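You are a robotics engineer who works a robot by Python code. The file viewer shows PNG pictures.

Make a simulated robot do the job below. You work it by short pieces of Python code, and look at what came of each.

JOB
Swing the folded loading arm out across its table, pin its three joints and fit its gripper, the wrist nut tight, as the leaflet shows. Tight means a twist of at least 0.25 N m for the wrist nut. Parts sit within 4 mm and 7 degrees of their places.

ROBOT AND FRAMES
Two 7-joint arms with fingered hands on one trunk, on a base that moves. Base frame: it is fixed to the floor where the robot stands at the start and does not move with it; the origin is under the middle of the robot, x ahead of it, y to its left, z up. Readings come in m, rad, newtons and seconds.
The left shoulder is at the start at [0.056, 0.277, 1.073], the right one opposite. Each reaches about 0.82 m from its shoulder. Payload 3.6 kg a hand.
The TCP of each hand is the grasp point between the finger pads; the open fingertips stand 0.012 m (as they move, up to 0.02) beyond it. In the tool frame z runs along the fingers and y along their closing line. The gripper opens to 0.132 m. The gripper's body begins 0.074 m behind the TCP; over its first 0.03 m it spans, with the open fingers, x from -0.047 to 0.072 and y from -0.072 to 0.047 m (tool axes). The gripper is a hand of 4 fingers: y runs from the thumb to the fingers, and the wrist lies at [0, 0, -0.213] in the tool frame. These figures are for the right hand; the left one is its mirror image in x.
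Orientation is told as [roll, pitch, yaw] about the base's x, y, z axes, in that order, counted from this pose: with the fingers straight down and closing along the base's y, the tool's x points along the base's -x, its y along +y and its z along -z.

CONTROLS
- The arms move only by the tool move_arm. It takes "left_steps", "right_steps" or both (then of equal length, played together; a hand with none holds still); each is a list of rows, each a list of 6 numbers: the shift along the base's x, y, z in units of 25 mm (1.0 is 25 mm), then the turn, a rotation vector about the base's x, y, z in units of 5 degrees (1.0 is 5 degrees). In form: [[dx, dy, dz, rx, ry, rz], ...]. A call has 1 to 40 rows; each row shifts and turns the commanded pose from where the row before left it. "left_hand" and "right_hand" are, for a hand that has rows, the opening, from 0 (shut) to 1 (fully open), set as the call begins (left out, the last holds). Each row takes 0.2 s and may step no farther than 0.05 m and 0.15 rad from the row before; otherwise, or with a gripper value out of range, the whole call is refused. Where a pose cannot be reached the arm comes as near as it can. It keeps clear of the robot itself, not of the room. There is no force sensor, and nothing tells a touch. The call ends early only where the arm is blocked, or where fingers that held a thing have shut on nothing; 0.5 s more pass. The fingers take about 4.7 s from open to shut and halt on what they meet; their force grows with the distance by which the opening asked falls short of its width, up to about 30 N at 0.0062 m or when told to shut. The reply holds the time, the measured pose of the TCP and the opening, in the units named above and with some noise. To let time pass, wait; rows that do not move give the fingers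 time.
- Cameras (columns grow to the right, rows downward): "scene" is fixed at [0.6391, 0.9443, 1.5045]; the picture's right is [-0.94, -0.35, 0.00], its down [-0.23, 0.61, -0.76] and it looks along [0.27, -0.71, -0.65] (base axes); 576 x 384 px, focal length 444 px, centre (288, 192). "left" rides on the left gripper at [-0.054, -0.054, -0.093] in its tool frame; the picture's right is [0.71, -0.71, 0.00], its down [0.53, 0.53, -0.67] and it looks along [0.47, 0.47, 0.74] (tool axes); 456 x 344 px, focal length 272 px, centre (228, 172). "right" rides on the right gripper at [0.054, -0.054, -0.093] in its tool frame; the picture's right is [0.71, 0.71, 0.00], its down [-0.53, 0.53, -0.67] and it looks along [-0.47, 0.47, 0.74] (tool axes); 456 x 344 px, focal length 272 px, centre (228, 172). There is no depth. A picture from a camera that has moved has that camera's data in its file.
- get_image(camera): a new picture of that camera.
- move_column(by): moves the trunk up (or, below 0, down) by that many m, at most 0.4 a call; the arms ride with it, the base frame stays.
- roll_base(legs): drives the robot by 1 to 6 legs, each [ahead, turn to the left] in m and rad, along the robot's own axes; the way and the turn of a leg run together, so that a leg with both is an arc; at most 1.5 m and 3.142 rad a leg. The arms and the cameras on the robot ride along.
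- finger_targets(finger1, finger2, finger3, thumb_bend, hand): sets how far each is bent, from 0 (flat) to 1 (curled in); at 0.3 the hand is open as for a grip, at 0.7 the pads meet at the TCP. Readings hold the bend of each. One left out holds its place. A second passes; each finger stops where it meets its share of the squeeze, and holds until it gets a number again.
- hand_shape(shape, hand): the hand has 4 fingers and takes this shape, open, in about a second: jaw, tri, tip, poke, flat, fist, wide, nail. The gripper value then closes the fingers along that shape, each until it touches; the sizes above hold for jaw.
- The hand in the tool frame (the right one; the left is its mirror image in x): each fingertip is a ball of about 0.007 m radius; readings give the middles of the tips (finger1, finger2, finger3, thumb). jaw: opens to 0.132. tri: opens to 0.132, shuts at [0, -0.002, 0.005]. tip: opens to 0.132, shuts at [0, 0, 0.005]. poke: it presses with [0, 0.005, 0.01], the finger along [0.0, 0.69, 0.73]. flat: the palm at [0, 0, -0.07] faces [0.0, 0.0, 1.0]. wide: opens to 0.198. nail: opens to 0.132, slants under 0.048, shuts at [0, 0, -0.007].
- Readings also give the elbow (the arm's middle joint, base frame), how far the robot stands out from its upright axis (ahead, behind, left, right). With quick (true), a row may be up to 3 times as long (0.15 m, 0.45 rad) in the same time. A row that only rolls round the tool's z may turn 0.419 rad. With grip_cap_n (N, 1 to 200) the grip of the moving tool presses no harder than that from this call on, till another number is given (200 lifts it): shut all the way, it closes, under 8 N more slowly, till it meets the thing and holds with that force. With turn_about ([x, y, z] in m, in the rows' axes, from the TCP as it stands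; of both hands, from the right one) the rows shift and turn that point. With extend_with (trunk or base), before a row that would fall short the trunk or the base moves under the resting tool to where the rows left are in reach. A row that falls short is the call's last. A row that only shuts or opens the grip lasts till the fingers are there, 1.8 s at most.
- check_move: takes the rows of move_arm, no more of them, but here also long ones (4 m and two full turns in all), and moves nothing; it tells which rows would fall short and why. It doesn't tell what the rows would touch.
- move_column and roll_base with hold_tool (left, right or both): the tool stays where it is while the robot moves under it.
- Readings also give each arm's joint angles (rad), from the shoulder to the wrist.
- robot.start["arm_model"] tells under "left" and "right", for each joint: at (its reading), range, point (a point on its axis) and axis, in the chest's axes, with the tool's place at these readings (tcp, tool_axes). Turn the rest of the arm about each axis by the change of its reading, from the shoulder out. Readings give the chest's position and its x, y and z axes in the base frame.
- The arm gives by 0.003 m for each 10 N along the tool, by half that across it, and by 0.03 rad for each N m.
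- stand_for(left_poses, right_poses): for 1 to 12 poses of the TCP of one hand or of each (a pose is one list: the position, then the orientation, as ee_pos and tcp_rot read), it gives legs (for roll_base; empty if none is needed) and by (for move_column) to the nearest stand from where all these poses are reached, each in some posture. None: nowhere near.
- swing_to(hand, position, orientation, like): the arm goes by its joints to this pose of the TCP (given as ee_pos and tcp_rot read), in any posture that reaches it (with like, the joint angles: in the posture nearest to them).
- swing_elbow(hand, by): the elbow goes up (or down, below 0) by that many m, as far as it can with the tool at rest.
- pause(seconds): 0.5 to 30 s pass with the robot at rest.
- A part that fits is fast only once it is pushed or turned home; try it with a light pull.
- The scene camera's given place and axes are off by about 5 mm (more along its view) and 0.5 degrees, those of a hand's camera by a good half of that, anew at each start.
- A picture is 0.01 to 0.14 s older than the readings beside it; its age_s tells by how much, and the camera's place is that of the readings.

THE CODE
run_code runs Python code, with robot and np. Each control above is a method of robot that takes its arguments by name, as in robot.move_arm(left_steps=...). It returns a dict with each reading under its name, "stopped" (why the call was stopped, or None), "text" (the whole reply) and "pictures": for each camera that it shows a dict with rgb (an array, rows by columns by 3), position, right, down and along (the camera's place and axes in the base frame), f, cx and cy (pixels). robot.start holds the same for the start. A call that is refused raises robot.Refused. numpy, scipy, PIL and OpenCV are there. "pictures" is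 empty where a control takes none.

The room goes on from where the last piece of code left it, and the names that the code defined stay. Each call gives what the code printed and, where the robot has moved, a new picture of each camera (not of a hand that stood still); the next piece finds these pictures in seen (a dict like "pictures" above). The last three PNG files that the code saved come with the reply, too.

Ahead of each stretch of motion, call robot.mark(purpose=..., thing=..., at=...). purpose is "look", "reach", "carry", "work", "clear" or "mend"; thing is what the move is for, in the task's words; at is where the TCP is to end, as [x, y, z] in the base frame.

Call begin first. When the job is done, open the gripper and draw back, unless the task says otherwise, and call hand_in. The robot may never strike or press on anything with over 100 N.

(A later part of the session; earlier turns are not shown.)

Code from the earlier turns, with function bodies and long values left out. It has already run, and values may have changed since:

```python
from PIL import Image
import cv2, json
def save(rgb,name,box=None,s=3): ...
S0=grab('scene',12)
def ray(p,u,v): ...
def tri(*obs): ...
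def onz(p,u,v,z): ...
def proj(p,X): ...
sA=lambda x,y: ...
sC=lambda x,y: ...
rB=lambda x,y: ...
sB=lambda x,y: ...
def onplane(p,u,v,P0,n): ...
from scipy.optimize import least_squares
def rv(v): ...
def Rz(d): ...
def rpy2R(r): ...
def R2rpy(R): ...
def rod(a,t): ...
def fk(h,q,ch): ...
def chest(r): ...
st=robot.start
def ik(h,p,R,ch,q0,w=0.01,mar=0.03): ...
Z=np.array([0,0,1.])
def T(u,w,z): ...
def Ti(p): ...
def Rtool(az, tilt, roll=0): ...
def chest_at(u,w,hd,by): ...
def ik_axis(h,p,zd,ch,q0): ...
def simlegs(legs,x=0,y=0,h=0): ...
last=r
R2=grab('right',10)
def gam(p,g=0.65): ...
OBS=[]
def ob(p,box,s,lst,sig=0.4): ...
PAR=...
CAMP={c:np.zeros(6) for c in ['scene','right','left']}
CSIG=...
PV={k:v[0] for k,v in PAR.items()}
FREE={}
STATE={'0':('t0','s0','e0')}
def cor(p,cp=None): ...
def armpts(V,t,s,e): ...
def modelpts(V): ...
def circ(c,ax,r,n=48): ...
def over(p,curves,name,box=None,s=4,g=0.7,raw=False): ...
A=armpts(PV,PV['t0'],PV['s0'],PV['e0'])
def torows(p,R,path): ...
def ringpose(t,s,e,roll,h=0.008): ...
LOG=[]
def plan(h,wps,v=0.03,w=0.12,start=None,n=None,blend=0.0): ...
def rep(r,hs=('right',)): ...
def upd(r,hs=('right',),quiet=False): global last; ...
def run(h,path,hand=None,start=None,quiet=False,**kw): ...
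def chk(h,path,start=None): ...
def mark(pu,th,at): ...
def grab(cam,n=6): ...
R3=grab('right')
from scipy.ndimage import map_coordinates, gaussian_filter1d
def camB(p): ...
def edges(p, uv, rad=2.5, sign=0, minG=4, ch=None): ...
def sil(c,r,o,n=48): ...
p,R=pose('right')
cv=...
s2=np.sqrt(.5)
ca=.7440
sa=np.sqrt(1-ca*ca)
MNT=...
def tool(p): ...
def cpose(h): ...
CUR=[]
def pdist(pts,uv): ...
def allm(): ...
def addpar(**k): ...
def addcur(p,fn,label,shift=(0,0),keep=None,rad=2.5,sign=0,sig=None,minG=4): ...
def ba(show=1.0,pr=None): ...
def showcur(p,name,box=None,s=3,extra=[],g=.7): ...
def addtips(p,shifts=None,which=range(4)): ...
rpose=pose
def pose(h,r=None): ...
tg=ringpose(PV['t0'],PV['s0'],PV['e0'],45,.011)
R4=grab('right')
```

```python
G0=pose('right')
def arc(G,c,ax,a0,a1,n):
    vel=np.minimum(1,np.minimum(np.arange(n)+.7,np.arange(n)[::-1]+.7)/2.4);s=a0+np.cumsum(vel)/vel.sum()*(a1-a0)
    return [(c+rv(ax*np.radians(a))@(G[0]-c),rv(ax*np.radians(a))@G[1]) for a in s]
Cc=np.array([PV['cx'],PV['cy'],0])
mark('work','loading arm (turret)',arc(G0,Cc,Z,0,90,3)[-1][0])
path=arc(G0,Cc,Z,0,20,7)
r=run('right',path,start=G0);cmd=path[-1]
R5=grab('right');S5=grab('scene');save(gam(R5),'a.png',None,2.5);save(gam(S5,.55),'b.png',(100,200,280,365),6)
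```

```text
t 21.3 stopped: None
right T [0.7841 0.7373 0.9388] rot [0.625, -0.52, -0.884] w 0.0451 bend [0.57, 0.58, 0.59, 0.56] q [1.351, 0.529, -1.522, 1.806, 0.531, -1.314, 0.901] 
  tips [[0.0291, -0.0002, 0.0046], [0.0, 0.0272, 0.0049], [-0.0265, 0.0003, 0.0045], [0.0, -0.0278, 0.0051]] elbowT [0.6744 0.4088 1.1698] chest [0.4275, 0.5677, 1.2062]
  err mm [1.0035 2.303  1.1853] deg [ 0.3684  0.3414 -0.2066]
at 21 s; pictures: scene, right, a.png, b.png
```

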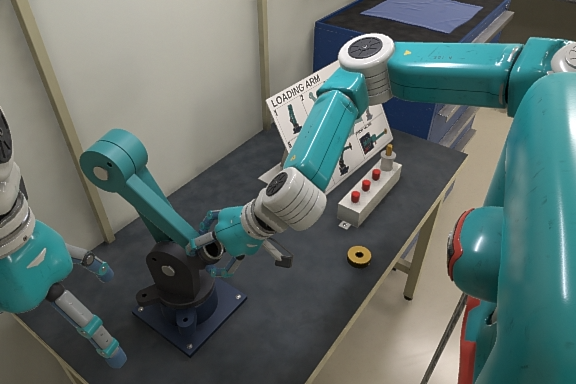

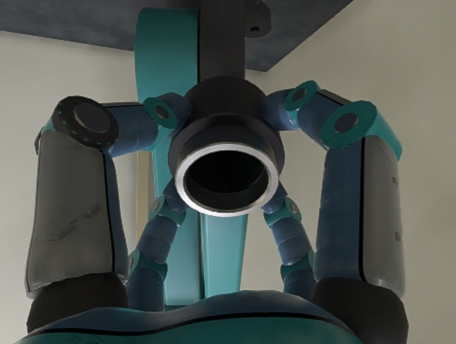

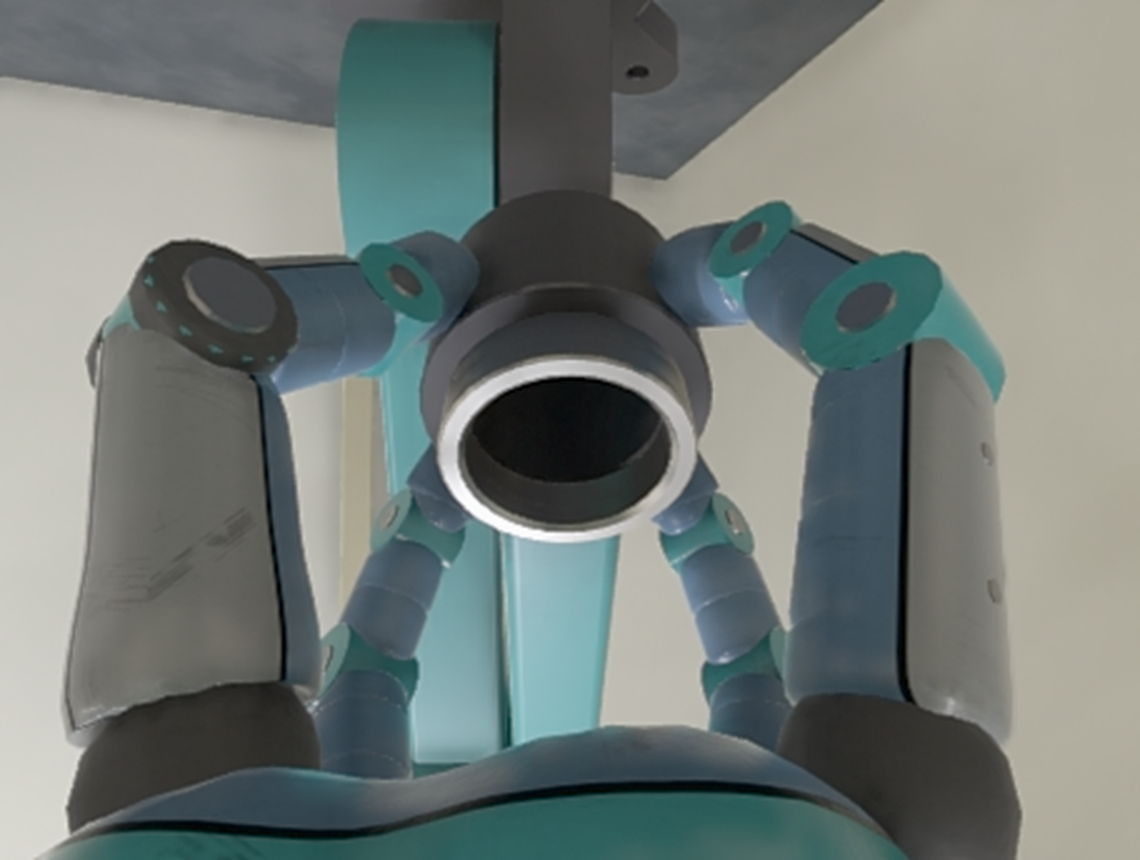

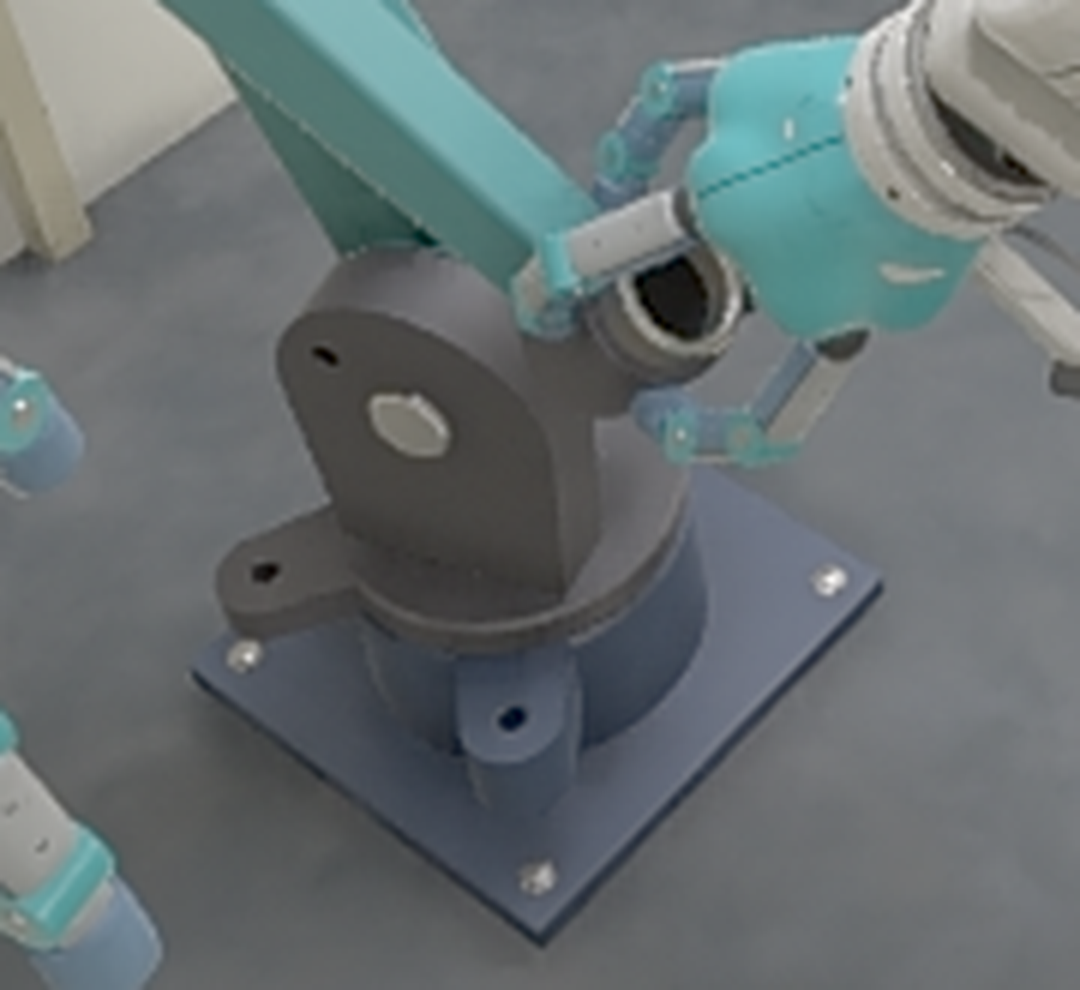

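```python
path=arc(G0,Cc,Z,20,85,16)
r=run('right',path,start=cmd);cmd=path[-1]
R6=grab('right');S6=grab('scene',10);save(gam(R6),'a.png',None,2.5);save(gam(S6,.55),'b.png',(125,225,255,365),8);save(gam(S6,.6),'c.png',(50,130,230,290),6)
```

```text
t 24.9 stopped: None
right T [0.8311 0.6634 0.9376] rot [0.629, -0.522, 0.244] w 0.0454 bend [0.57, 0.58, 0.59, 0.56] q [1.812, 0.702, -2.423, 1.468, 0.738, 0.443, 0.267] 
  tips [[0.0291, -0.0002, 0.0046], [0.0, 0.0272, 0.0049], [-0.026, -0.0005, 0.0037], [0.0005, -0.0279, 0.0036]] elbowT [0.6671 0.386  1.3059] chest [0.4261, 0.5689, 1.2044]
  err mm [-0.6667  0.9408 -0.5624] deg [-0.0296  0.495  -0.4268]
at 25 s; pictures: scene, right, a.png, b.png, c.png
```

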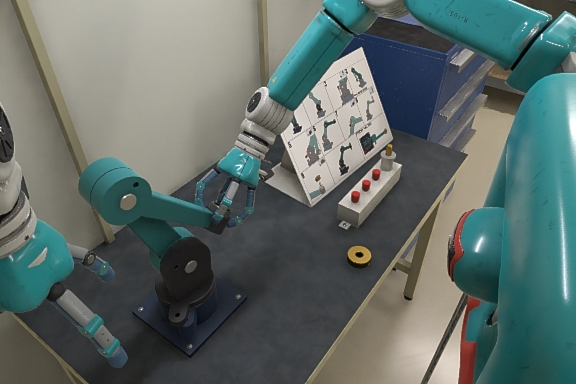

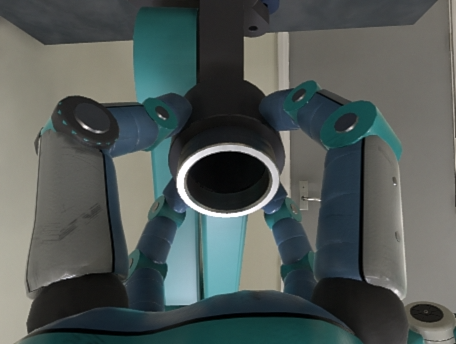

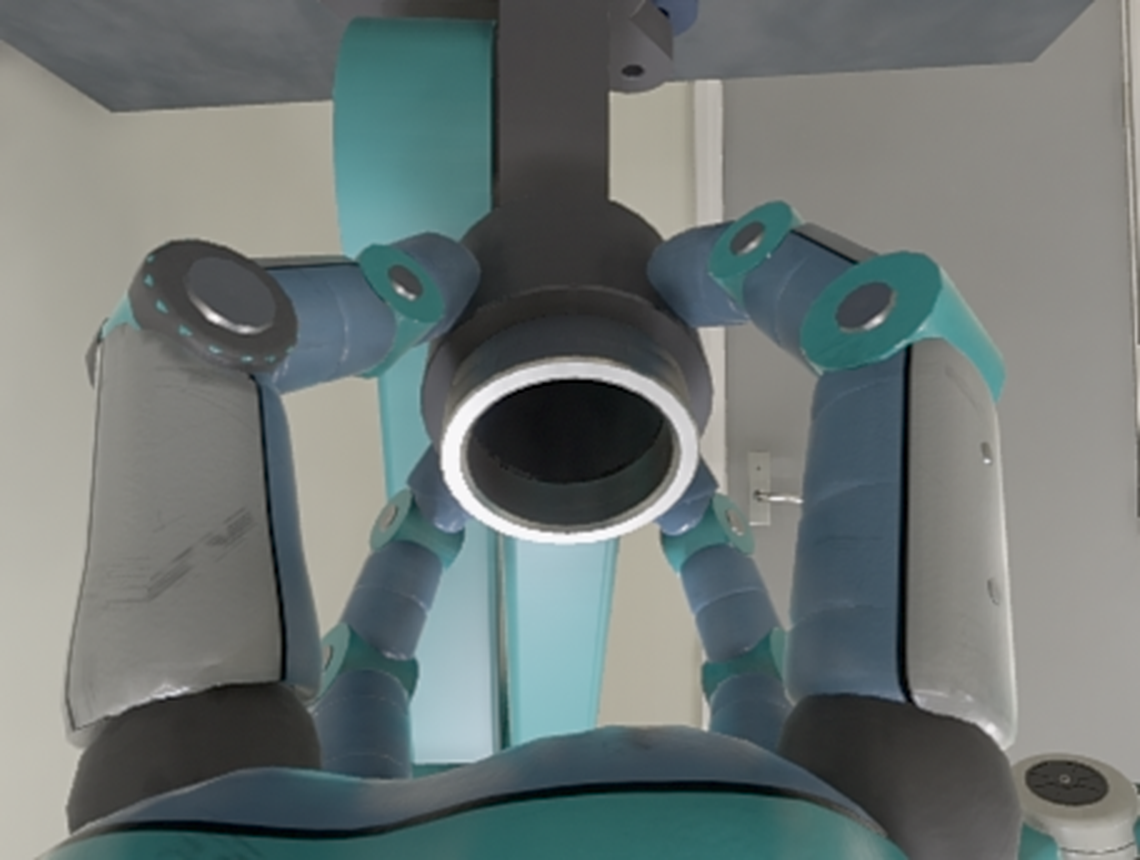

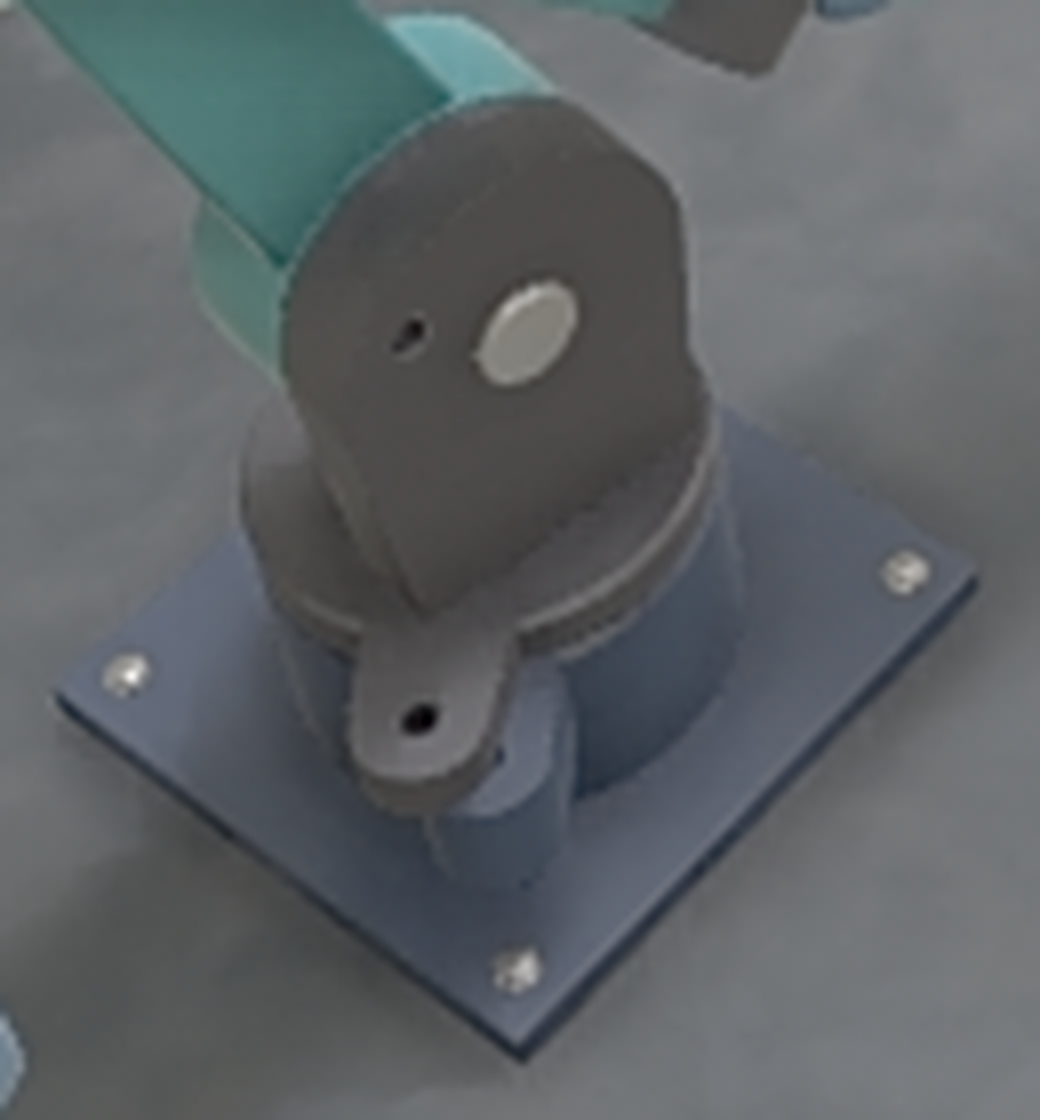

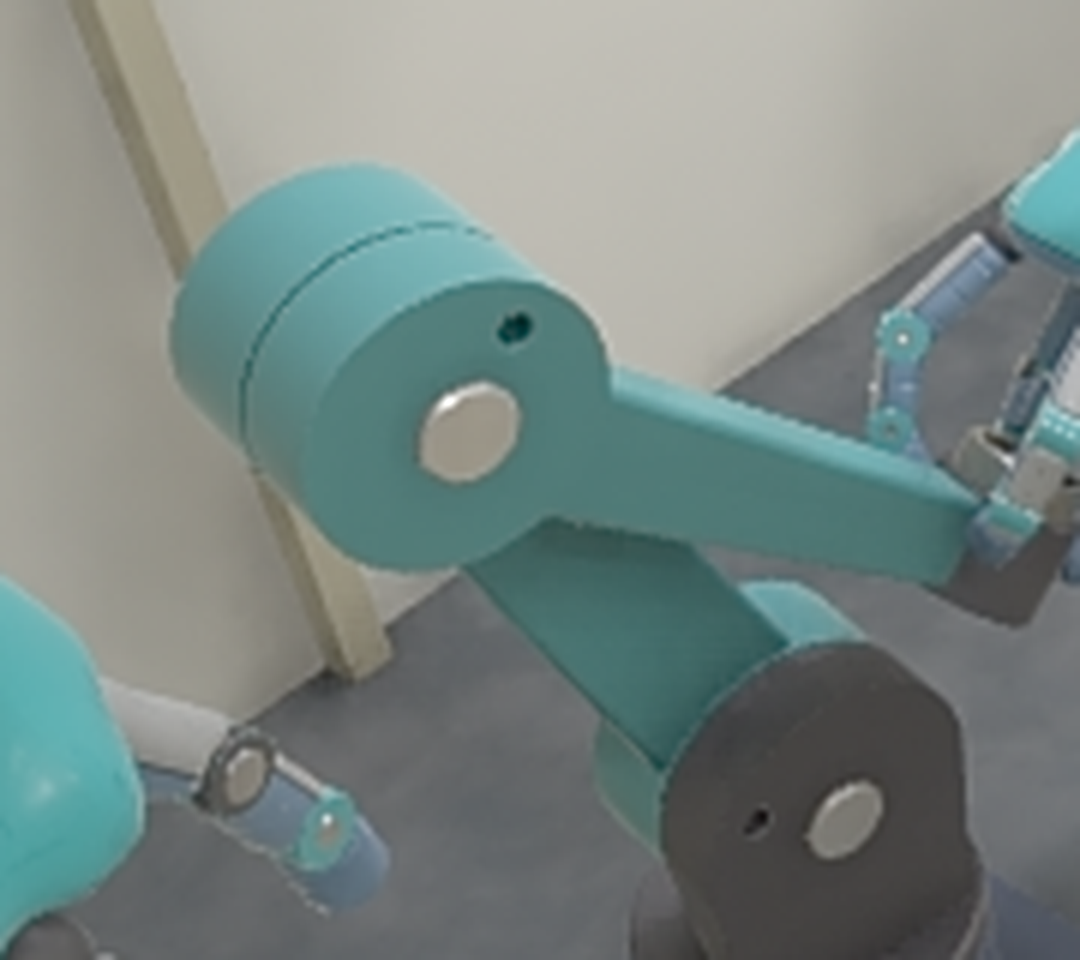

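```python
def blob(p,u,v,r=3.6,sgn=-1):
    im=np.asarray(p['rgb']).mean(2)
    for it in range(4):
        yy,xx=np.mgrid[int(v)-12:int(v)+13,int(u)-12:int(u)+13];d=np.hypot(xx+.5-u,yy+.5-v);a=im[yy,xx]
        bg=np.median(a[(d>r)&(d<r+1.3)]);w=np.clip(sgn*(a-bg),0,None)*(d<r);w=np.clip(w-.15*w.max(),0,None)
        u,v=((xx+.5)*w).sum()/w.sum(),((yy+.5)*w).sum()/w.sum()
    return u,v
def state(k,t,s,e):
    ns=[]
    for nm,x in zip('tse',(t,s,e)):
        if isinstance(x,str): ns.append(x)
        else: addpar(**{nm+k:(x,10)});ns.append(nm+k)
    STATE[k]=tuple(ns)
state('1',182,110,-155);state('2',247,110,-155);state('g',165,110,-155)
ob(S5,(100,200),6,[('tlug@1',265,572),('scapF@1',409,425),('sholeF@1',324,356)])
ob(S6,(125,225),8,[('tlug@2',420,719),('scapF@2',527,333),('sholeF@2',410,336)])
ob(S6,(50,130),6,[('ecapF@2',470,432),('eholeF@2',515,328)])
ob(R4,(0,0),2.5,[('tlug@g',652,68)]);ob(R5,(0,0),2.5,[('tlug@1',638,72)]);ob(R6,(0,0),2.5,[('tlug@2',633,70)])
for i,o in enumerate(OBS):
    if o[0]['cam']=='scene' and 'lug' in o[3]:
        u,v=blob(*o[:3]);print(o[3],u-o[1],v-o[2]);OBS[i]=(o[0],u,v,o[3],.15)
    if o[3]=='ring@0' and o[0] is R2: OBS[i]=o[:4]+(1.,)
for p,k,c in [(R4,'g',(563,449)),(R5,'1',(567,449)),(R6,'2',(570,451))]:
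    fn=lambda V,m,q,k=k:circ(m['ring@'+k],m['up@'+k],V['rr'])
    uv=proj(cor(p),fn(PV,allm(),0));sh=np.array(c)/2.5-(uv.max(0)+uv.min(0))/2;print(sh,np.ptp(uv,axis=0)*2.5)
    addcur(p,fn,'ring',sh,rad=2.5)
addpar(rh=(.04,.002))
addcur(S6,lambda V,m,q:circ(m['E@2']+m['n@2']*V['dE'],m['n@2'],V['rh']),'hub',keep=lambda P:((P[:,0]>50+530/6)&(P[:,1]<130+360/6))|((P[:,1]>130+540/6)&(P[:,0]<50+450/6)))
ba();showcur(R6,'a.png',None,2.5)
print('target t',PV['al']-PV['alt'],'now',PV['t2'])
```

```text
blug 0.07790794591593908 0.020161685715265776
tlug@0 0.20770116356735002 0.09243856997221656
tlug@1 0.13345434587105842 0.07450867587164112
tlug@2 -0.031227967602688977 -0.09156377716254838
[ 1.7416 -5.5788] [263.76   185.5069]
[-4.4936 -2.251 ] [264.4361 188.749 ]
[-6.0241 -6.1885] [262.4851 183.7777]
cx=1.0282(0.0003) cy=0.4879(0.0004) yaw=-15.3294(0.1643) zt=0.7207(0.0012) zb=0.7229(0.0012) hb=0.0707(0.0003) hp=0.0836(0.0004) rl=0.0793(0.0004) al=119.7261(0.2391) zl=0.7798(0.0009) tl=0.0175(0.0006) alt=-134.9596(0.4098) zs=0.8707(0.0010) dF=0.0355(0.0006) dB=0.0278(0.0007) dE=0.0375(0.0008) cap=0.0030(0.0005) L1=0.2190(0.0010) L2=0.2085(0.0008) hr=0.0258(0.0015) dr=0.0240(0.0006) rs=0.0321(0.0006) asF=144.6310(1.5492) asB=89.8389(2.1267) re=0.0275(0.0006) aeF=90.0918(1.4111) aeB=30.0000(40.0000) t0=164.7358(0.3610) s0=109.8980(0.2145) e0=-154.3358(0.4447) rr=0.0202(0.0002) rtip=0.0081(0.0002) ztip=-0.0020(0.0012) t1=182.2544(0.3799) s1=110.3086(0.2686) e1=-154.4837(0.4695) t2=246.1729(0.4023) s2=109.9503(0.1548) e2=-154.7973(0.4252) tg=164.3955(0.3685) sg=109.6976(0.2862) eg=-154.5637(0.4760) rh=0.0396(0.0003)
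scene [ 1.3454 -0.5623  9.5321] [-0.0163  0.0897  0.2758]
right [1.3767 0.6963 0.8933] [-0.0958  0.0697 -0.4444]
left [0. 0. 0.] [0. 0. 0.]
rms 0.6280925936255254 [('right', 'ring@0', [0.6, 0.9]), ('right', 'tlug@1', [-0.1, -1.8])]
tip1:0.24 tip2:0.51 tip3:0.37 ring:0.29 ring:0.58 ring:0.33 ring:0.14 hub:0.80
target t 254.68566631952848 now 246.17289241781543
at 25 s; pictures: a.png
```

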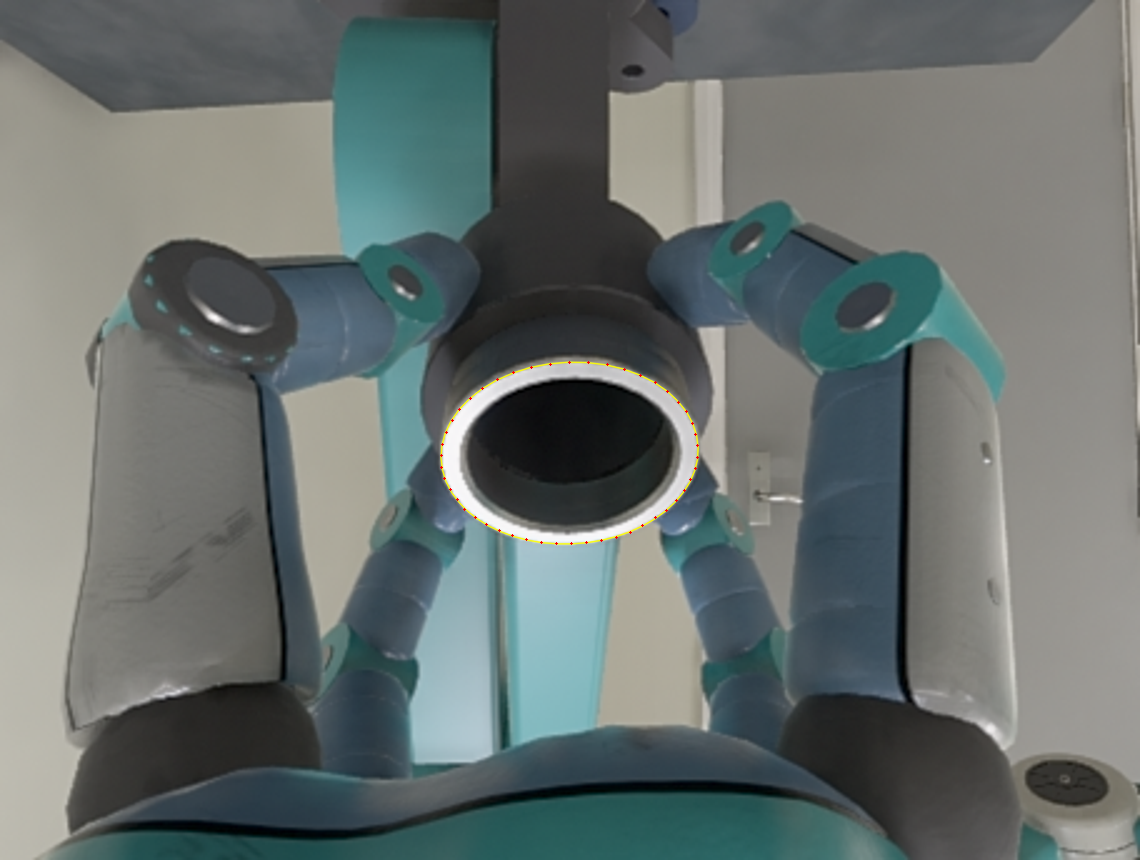

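```python
def lugang(S,t):
    uv=proj(cor(S),armpts(PV,t,110,-155)['tlug']);u,v=blob(S,*uv);X=onz(cor(S),u,v,PV['zl']+PV['tl'])-[PV['cx'],PV['cy'],0]
    return np.degrees(np.arctan2(X[1],X[0]))-PV['al'],np.hypot(*X[:2])
print(lugang(S6,246))
Cc=np.array([PV['cx'],PV['cy'],0])
path=arc(cmd,Cc,Z,0,8.4,5)
r=run('right',path,start=cmd);cmd=path[-1]
R7=grab('right');S7=grab('scene',10);print(lugang(S7,254.7));save(gam(S7,.55),'b.png',(150,270,220,350),12);save(gam(R7,.55),'a.png',(220,0,300,60),12)
```

```text
(np.float64(-8.590296128301816), np.float64(0.07934076945144859))
t 26.2 stopped: None
right T [0.8427 0.6587 0.9367] rot [0.632, -0.522, 0.39] w 0.0454 bend [0.57, 0.58, 0.59, 0.56] q [1.752, 0.677, -2.395, 1.29, 0.508, 0.637, 0.382] 
  tips [[0.0291, -0.0002, 0.0046], [0.0, 0.0272, 0.0049], [-0.026, -0.0005, 0.0037], [0.0005, -0.0279, 0.0036]] elbowT [0.6734 0.3858 1.2843] chest [0.4276, 0.5687, 1.2073]
  err mm [-1.1826  1.5759  0.3435] deg [-0.0033  0.4878 -0.3024]
(np.float64(-0.06987043682889293), np.float64(0.07988609603984212))
at 26 s; pictures: scene, right, b.png, a.png
```

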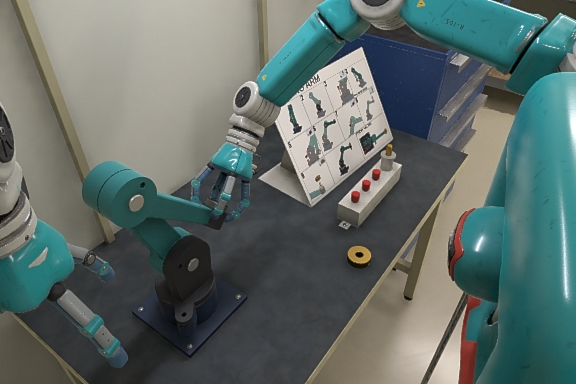

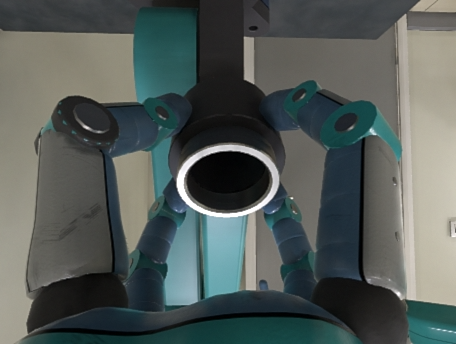

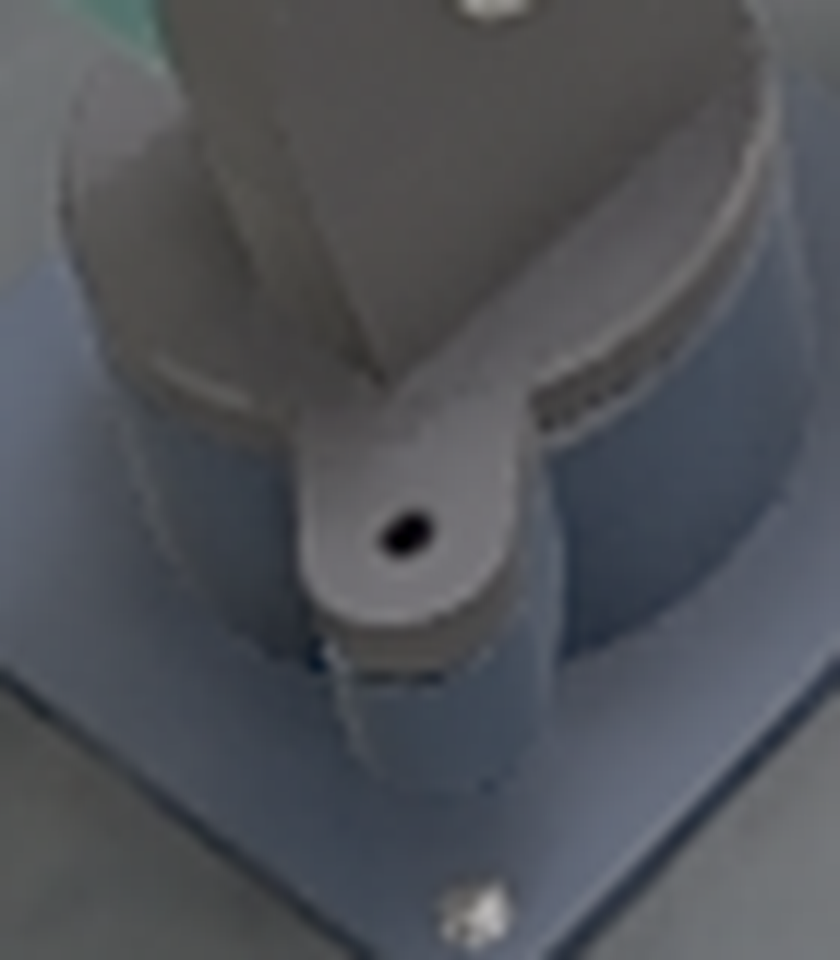

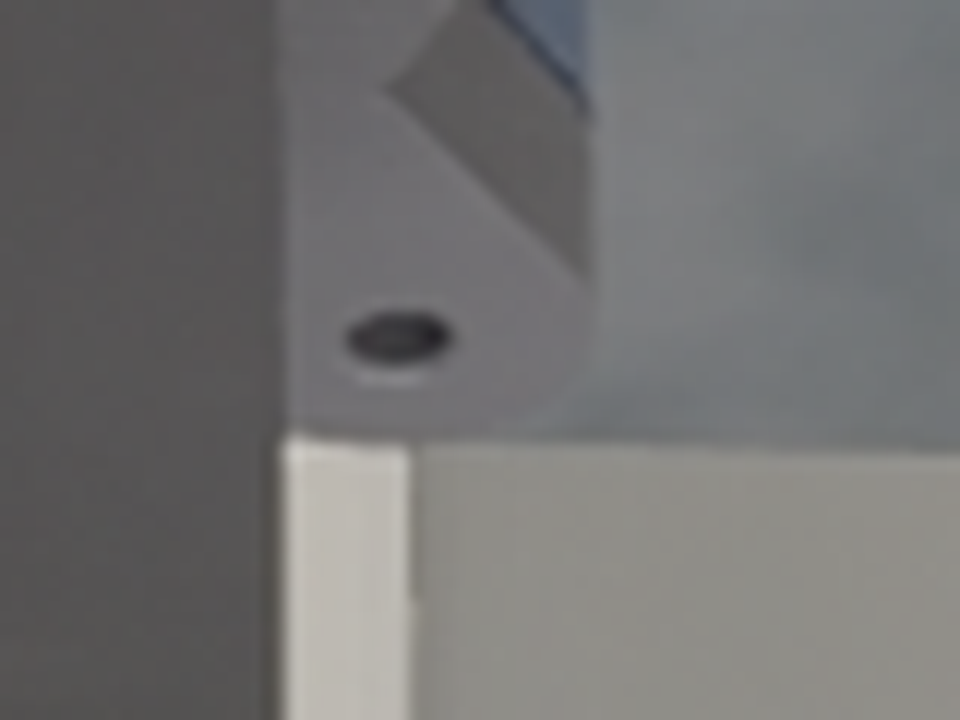

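```python
q0=cor(S0);LL=FREE['leafL'];LR=onz(q0,*sA(858,622)[1:],LL[2]);e=(LR-LL)/np.linalg.norm(LR-LL)
TL=onplane(q0,*sA(97,390)[1:],LL,e);TR=onplane(q0,*sA(668,70)[1:],LR,e)
LEAF=np.array([TL,TR,LR,LL]);print(Ti(LEAF))
for k,v in FREE.items(): print(k,Ti(v))
def vcam(h,p,R):
    t,B=MNT[h];B=R@B;return dict(cam=h,position=p+R@t,right=B[:,0],down=B[:,1],along=B[:,2],f=272.4,cx=228.,cy=172.,rgb=R2['rgb'])
for tp,a in [((.68,.27,.96),(-30,25,45)),((.69,.24,.98),(-25,28,45)),((.70,.25,.99),(-25,30,40)),((.70,.22,.99),(-15,28,40))]:
    c=vcam('right',T(*tp),Rtool(*a));print(Ti(c['position']),proj(c,LEAF).round().tolist(),proj(c,FREE['pin1']).round())
view=(T(.69,.24,.98),Rtool(-25,28,45))
p,R=pose('right')
path=plan('right',[(p-R[:,2]*.075,R),view],v=.035,w=.135,blend=1.2);print(len(path),chk('right',path))
```

```text
[[ 0.976   0.3218  0.9748]
 [ 0.9419 -0.0935  0.9753]
 [ 0.792  -0.0811  0.7162]
 [ 0.8266  0.3343  0.7162]]
rc1 [0.6936 0.3296 0.7627]
pin2 [0.7225 0.2444 0.7869]
rbolt2 [0.7181 0.0757 0.72  ]
rc4 [0.7467 0.0868 0.7681]
leafL [0.8266 0.3343 0.7162]
pin1 [0.7233 0.3002 0.7874]
rc2 [0.6911 0.0915 0.7624]
pin3 [0.7223 0.1899 0.7873]
stud [0.7212 0.1268 0.8342]
nut [0.6417 0.4186 0.7281]
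[0.5862 0.3242 1.0116] [[389.0, 255.0], [126.0, 266.0], [83.0, 100.0], [344.0, -1.0]] [291. -31.]
[0.5895 0.2868 1.0258] [[388.0, 227.0], [114.0, 240.0], [69.0, 60.0], [363.0, -39.0]] [326. -92.]
[0.5956 0.2914 1.0321] [[359.0, 220.0], [88.0, 219.0], [48.0, 28.0], [356.0, -48.0]] [ 322. -112.]
[0.5914 0.2422 1.036 ] [[342.0, 228.0], [52.0, 221.0], [23.0, 1.0], [357.0, -23.0]] [355. -90.]
20 right hand would fall short: row 19 (row 19: joint 6, 7 at its end (1 is at the shoulder); short by 0.014 m and 0.07 rad; another posture of the arm reaches the last pose; with extend_with the robot looks for a place from which the rows are in reach)
right fingertips at the last pose, as now bent (base frame): [[0.731, 0.079, 0.965], [0.757, 0.056, 0.984], [0.732, 0.028, 0.985], [0.705, 0.048, 0.967]]
at 26 s; pictures: scene
```

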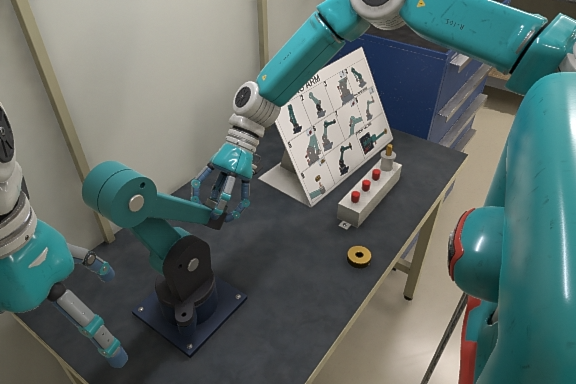

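```python
ch=chest(last);qn=np.array(last['right_joint angles'])
back=(p-R[:,2]*.075,R);qb,_=ik('right',*back,ch,qn)
qref=np.array([1.0,1.2,-1.0,1.9,1.0,-1.4,0.])
for tp,a in [((.70,.27,.99),(-25,20,45)),((.71,.27,.99),(-10,20,62)),((.72,.29,.99),(-20,20,58))]:
    view=(T(*tp),Rtool(*a));c=vcam('right',*view);q,e=ik('right',*view,ch,qref);print(q.round(2),round(e,3),proj(c,LEAF).round().tolist())
for tp,a in [((.723,.30,.78),(0,42,0)),((.723,.30,.78),(20,42,0)),((.81,.795,.88),(22,42,0)),((.81,.795,.81),(22,42,0))]:
    q,e=ik('right',T(*tp),Rtool(*a),ch,q);print(q.round(2),round(e,3))
view=(T(.71,.27,.99),Rtool(-20,20,53));qv,e=ik('right',*view,ch,qref);print(qv,e,proj(vcam('right',*view),LEAF).round().tolist())
for s in np.linspace(0,1,9):
    a,B,pts=fk('right',qb+(qv-qb)*s,ch);print(Ti(a),Ti(B[:,2]),Ti(pts[3]),Ti(pts[5]))
```

```text
[ 0.85  1.91 -1.13  2.34  1.24 -1.1   0.74] 0.0 [[364.0, 246.0], [92.0, 266.0], [60.0, 89.0], [321.0, 0.0]]
[ 0.86  1.95 -1.17  2.31  1.28 -0.96  0.71] 0.0 [[363.0, 232.0], [88.0, 284.0], [38.0, 104.0], [296.0, -10.0]]
[ 0.83  1.82 -1.05  2.3   1.24 -1.15  0.89] 0.0 [[371.0, 230.0], [107.0, 280.0], [56.0, 112.0], [292.0, -19.0]]
[ 0.45  1.41 -1.41  2.04 -0.16 -0.85  0.4 ] 0.0
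[ 0.42  1.49 -1.4   1.96 -0.39 -0.48  0.35] 0.0
[ 1.15  0.28 -1.33  1.39  0.45 -1.19 -0.21] 0.0
[ 1.06  0.2  -1.39  1.2   0.35 -1.05 -0.18] 0.0
[ 0.8475  1.9057 -1.125   2.31    1.2541 -1.0625  0.7637] 9.502097511538892e-05 [[372.0, 236.0], [98.0, 273.0], [55.0, 97.0], [312.0, -13.0]]
[0.8457 0.6045 0.9894] [-0.039   0.7129 -0.7003] [0.6607 0.3503 1.328 ] [0.8541 0.4528 1.1384]
[0.8559 0.5978 0.976 ] [ 0.1277  0.7794 -0.6135] [0.657  0.3052 1.3021] [0.8288 0.4319 1.1066]
[0.8664 0.573  0.9678] [ 0.2967  0.7609 -0.5772] [0.6438 0.2615 1.2804] [0.8034 0.4111 1.0907]
[0.8711 0.5328 0.9619] [ 0.434   0.6777 -0.5937] [0.6222 0.2206 1.2646] [0.7788 0.3885 1.0882]
[0.8649 0.4819 0.9578] [ 0.519   0.5529 -0.652 ] [0.5936 0.184  1.2561] [0.7545 0.3642 1.0966]
[0.8453 0.426  0.957 ] [ 0.5449  0.4051 -0.7342] [0.56   0.1533 1.256 ] [0.7293 0.3397 1.1132]
[0.8117 0.3699 0.9611] [ 0.5149  0.2439 -0.8219] [0.5237 0.1297 1.2646] [0.7022 0.3179 1.136 ]
[0.7658 0.3172 0.9717] [ 0.4372  0.0708 -0.8966] [0.4871 0.1145 1.2816] [0.6728 0.3021 1.1625]
[0.71 0.27 0.99] [ 0.3214 -0.117  -0.9397] [0.4528 0.1086 1.3063] [0.6416 0.2948 1.19  ]
at 26 s; pictures: none, as the robot has not moved
```

```python
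p,R=pose('right');back=(p-R[:,2]*.085+Z*.012,R)
mark('clear','loading arm (wrist ring)',back[0])
path=[(p,R)]*4+plan('right',[(p-R[:,2]*.04,R),back],v=.022)
r=run('right',path,1.0)
S8=grab('scene',8);print(lugang(S8,254.7));R8=grab('right')
view=(T(.705,.27,1.0),Rtool(-20,17,52));qv,e=ik('right',*view,chest(last),qref)
mark('reach','pin (reading the leaflet on the way)',FREE['pin1'])
r=upd(robot.swing_to(hand='right',position=view[0].tolist(),orientation=R2rpy(view[1]).tolist(),like=qv.tolist()))
R9=grab('right',10)
def rect(p,name,W=1500):
    H=int(W*.3/.417);M=cv2.getPerspectiveTransform(np.float32(proj(cor(p),LEAF)-.5),np.float32([[0,0],[W,0],[W,H],[0,H]]))
    Image.fromarray(np.clip(cv2.warpPerspective(p['rgb'].astype(np.float32),M,(W,H),flags=cv2.INTER_LANCZOS4),0,255).astype(np.uint8)).save(name)
rect(R9,'a.png')
```

```text
t 30.3 stopped: None
right T [0.8474 0.5971 1.0086] rot [0.629, -0.528, 0.403] w 0.1317 bend [0.3, 0.3, 0.3, 0.3] q [1.798, 0.965, -2.229, 1.41, 0.089, 0.712, 0.649] 
  tips [[0.0732, -0.0004, 0.0053], [-0.0002, 0.0726, 0.0046], [-0.0732, 0.0005, 0.0045], [-0.0006, -0.0724, 0.0053]] elbowT [0.6514 0.3088 1.3164] chest [0.4267, 0.5672, 1.2037]
  err mm [ 0.4807 -1.5772 -0.7618] deg [ 0.1953 -0.4149  0.5872]
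(np.float64(-0.008621366660946705), np.float64(0.07987499417629909))
t 34.0 stopped: None
right T [0.7047 0.2696 0.9999] rot [0.242, -0.181, -1.535] w 0.1317 bend [0.3, 0.3, 0.3, 0.3] q [0.901, 1.927, -1.133, 2.3, 1.361, -1.089, 0.675] 
  tips [[0.0732, -0.0004, 0.0053], [-0.0002, 0.0726, 0.0046], [-0.0732, 0.0005, 0.0045], [-0.0006, -0.0724, 0.0053]] elbowT [0.4482 0.1068 1.3097] chest [0.4269, 0.5684, 1.2074]
at 34 s; pictures: scene, right, a.png
```

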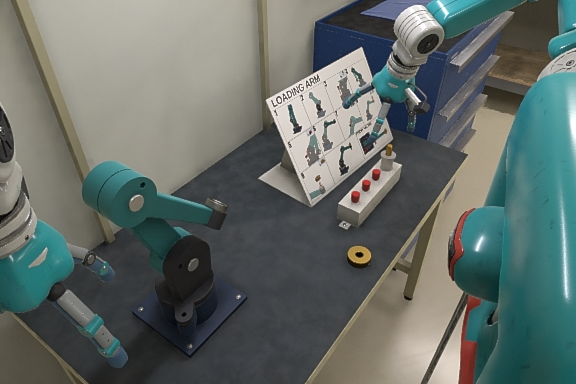

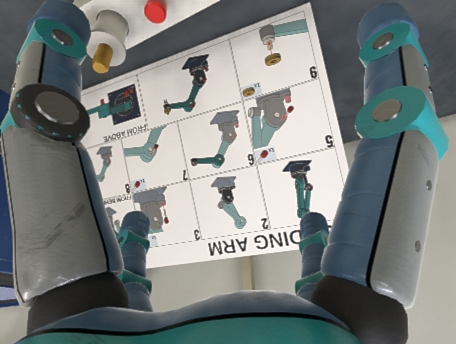

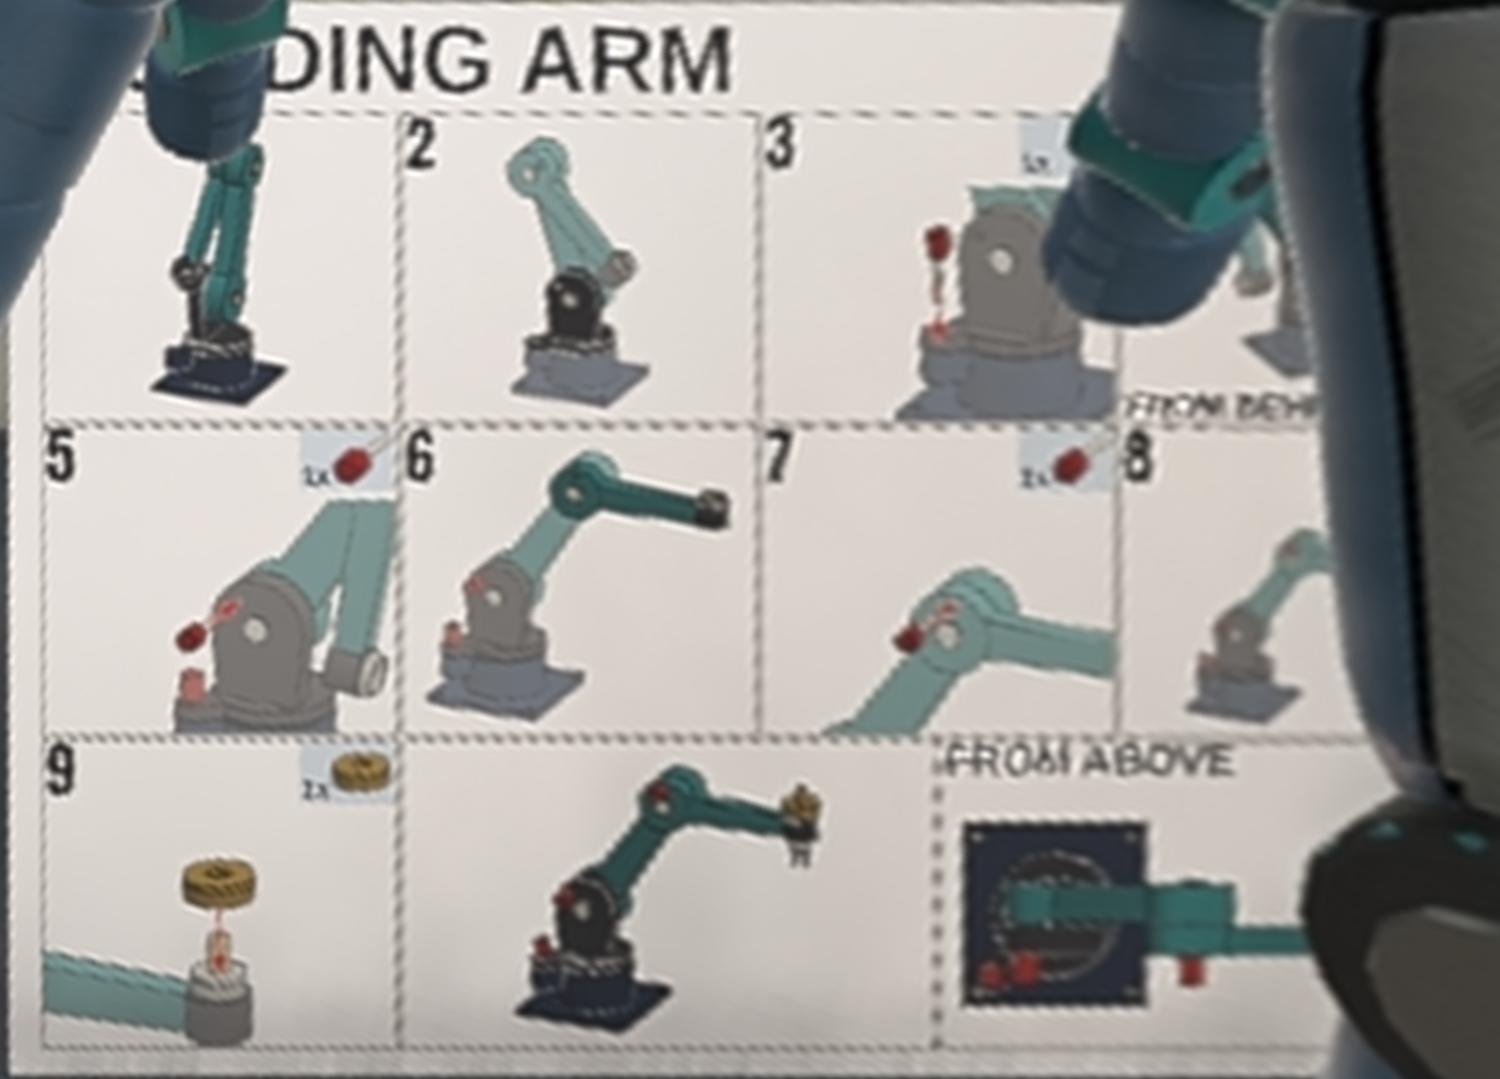

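```python
mark('reach','pin (turret)',FREE['pin1']-Z*.009)
r=upd(robot.hand_shape(shape='tip',hand='right'))
Rp=Rtool(10,40,0);tips=np.array(r['right_fingertips'])
g1=FREE['pin1']-Z*.0095-Rp[:,2]*.005
print(Ti(g1+tips@Rp.T))
pre=(g1-Rp[:,2]*.04+Z*.015,Rp)
path=plan('right',[pre],v=.03,w=.13);print(len(path),chk('right',path+[(g1,Rp)]))
print(proj(vcam('right',*pre),FREE['pin1']))
```

```text
t 34.9 stopped: None
right T [0.7045 0.2692 1.0001] rot [0.242, -0.181, -1.535] w 0.1321 bend [0.05, 0.3, 0.1, 0.21] q [0.901, 1.929, -1.133, 2.3, 1.363, -1.089, 0.674] 
  tips [[0.0965, 0.0005, -0.0087], [-0.0002, 0.0726, 0.0046], [-0.0932, -0.0002, -0.0066], [-0.0006, -0.0724, 0.0053]] elbowT [0.4485 0.1092 1.313 ] chest [0.4269, 0.5684, 1.2074]
[[0.6417 0.2863 0.7264]
 [0.7106 0.3716 0.7783]
 [0.7863 0.3111 0.8467]
 [0.7365 0.229  0.7781]]
14 every row is in reach
right fingertips at the last pose, as now bent (base frame): [[0.694, 0.112, 0.728], [0.783, 0.177, 0.779], [0.839, 0.099, 0.848], [0.769, 0.032, 0.779]]
[232.3992 102.0796]
at 35 s; pictures: scene
```

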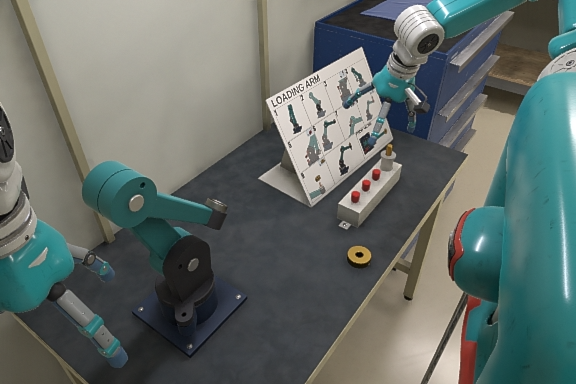

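```python
Rp=Rtool(16,39,0)
g1=FREE['pin1']-Z*.009-Rp[:,2]*.005
pre=(g1-Rp[:,2]*.03+Z*.015,Rp)
r=run('right',plan('right',[pre],v=.03,w=.13),0.33)
R10=grab('right',8);save(gam(R10,.8),'a.png',None,2.5);over(R10,[circ(FREE['pin1'],Z,.009),circ(FREE['pin1']-Z*.022,Z,.009),circ(FREE['pin2'],Z,.009),FREE['rc1'],FREE['leafL']],'b.png',(140,20,320,180),6);
```

```text
t 38.1 stopped: None
right T [0.7019 0.2961 0.8217] rot [-0.005, -0.673, 0.013] w 0.0431 bend [0.06, 0.57, 0.05, 0.57] q [0.426, 1.63, -1.36, 2.162, -0.122, -0.576, 0.195] 
  tips [[0.094, 0.0001, -0.0079], [0.0, 0.0281, 0.0045], [-0.0973, -0.0001, -0.0096], [-0.0003, -0.0291, 0.0049]] elbowT [0.4763 0.1002 1.2115] chest [0.4268, 0.5684, 1.2074]
  err mm [-0.0912  0.5216  0.7622] deg [-0.3795  0.2814 -0.5054]
at 38 s; pictures: scene, right, a.png, b.png
```

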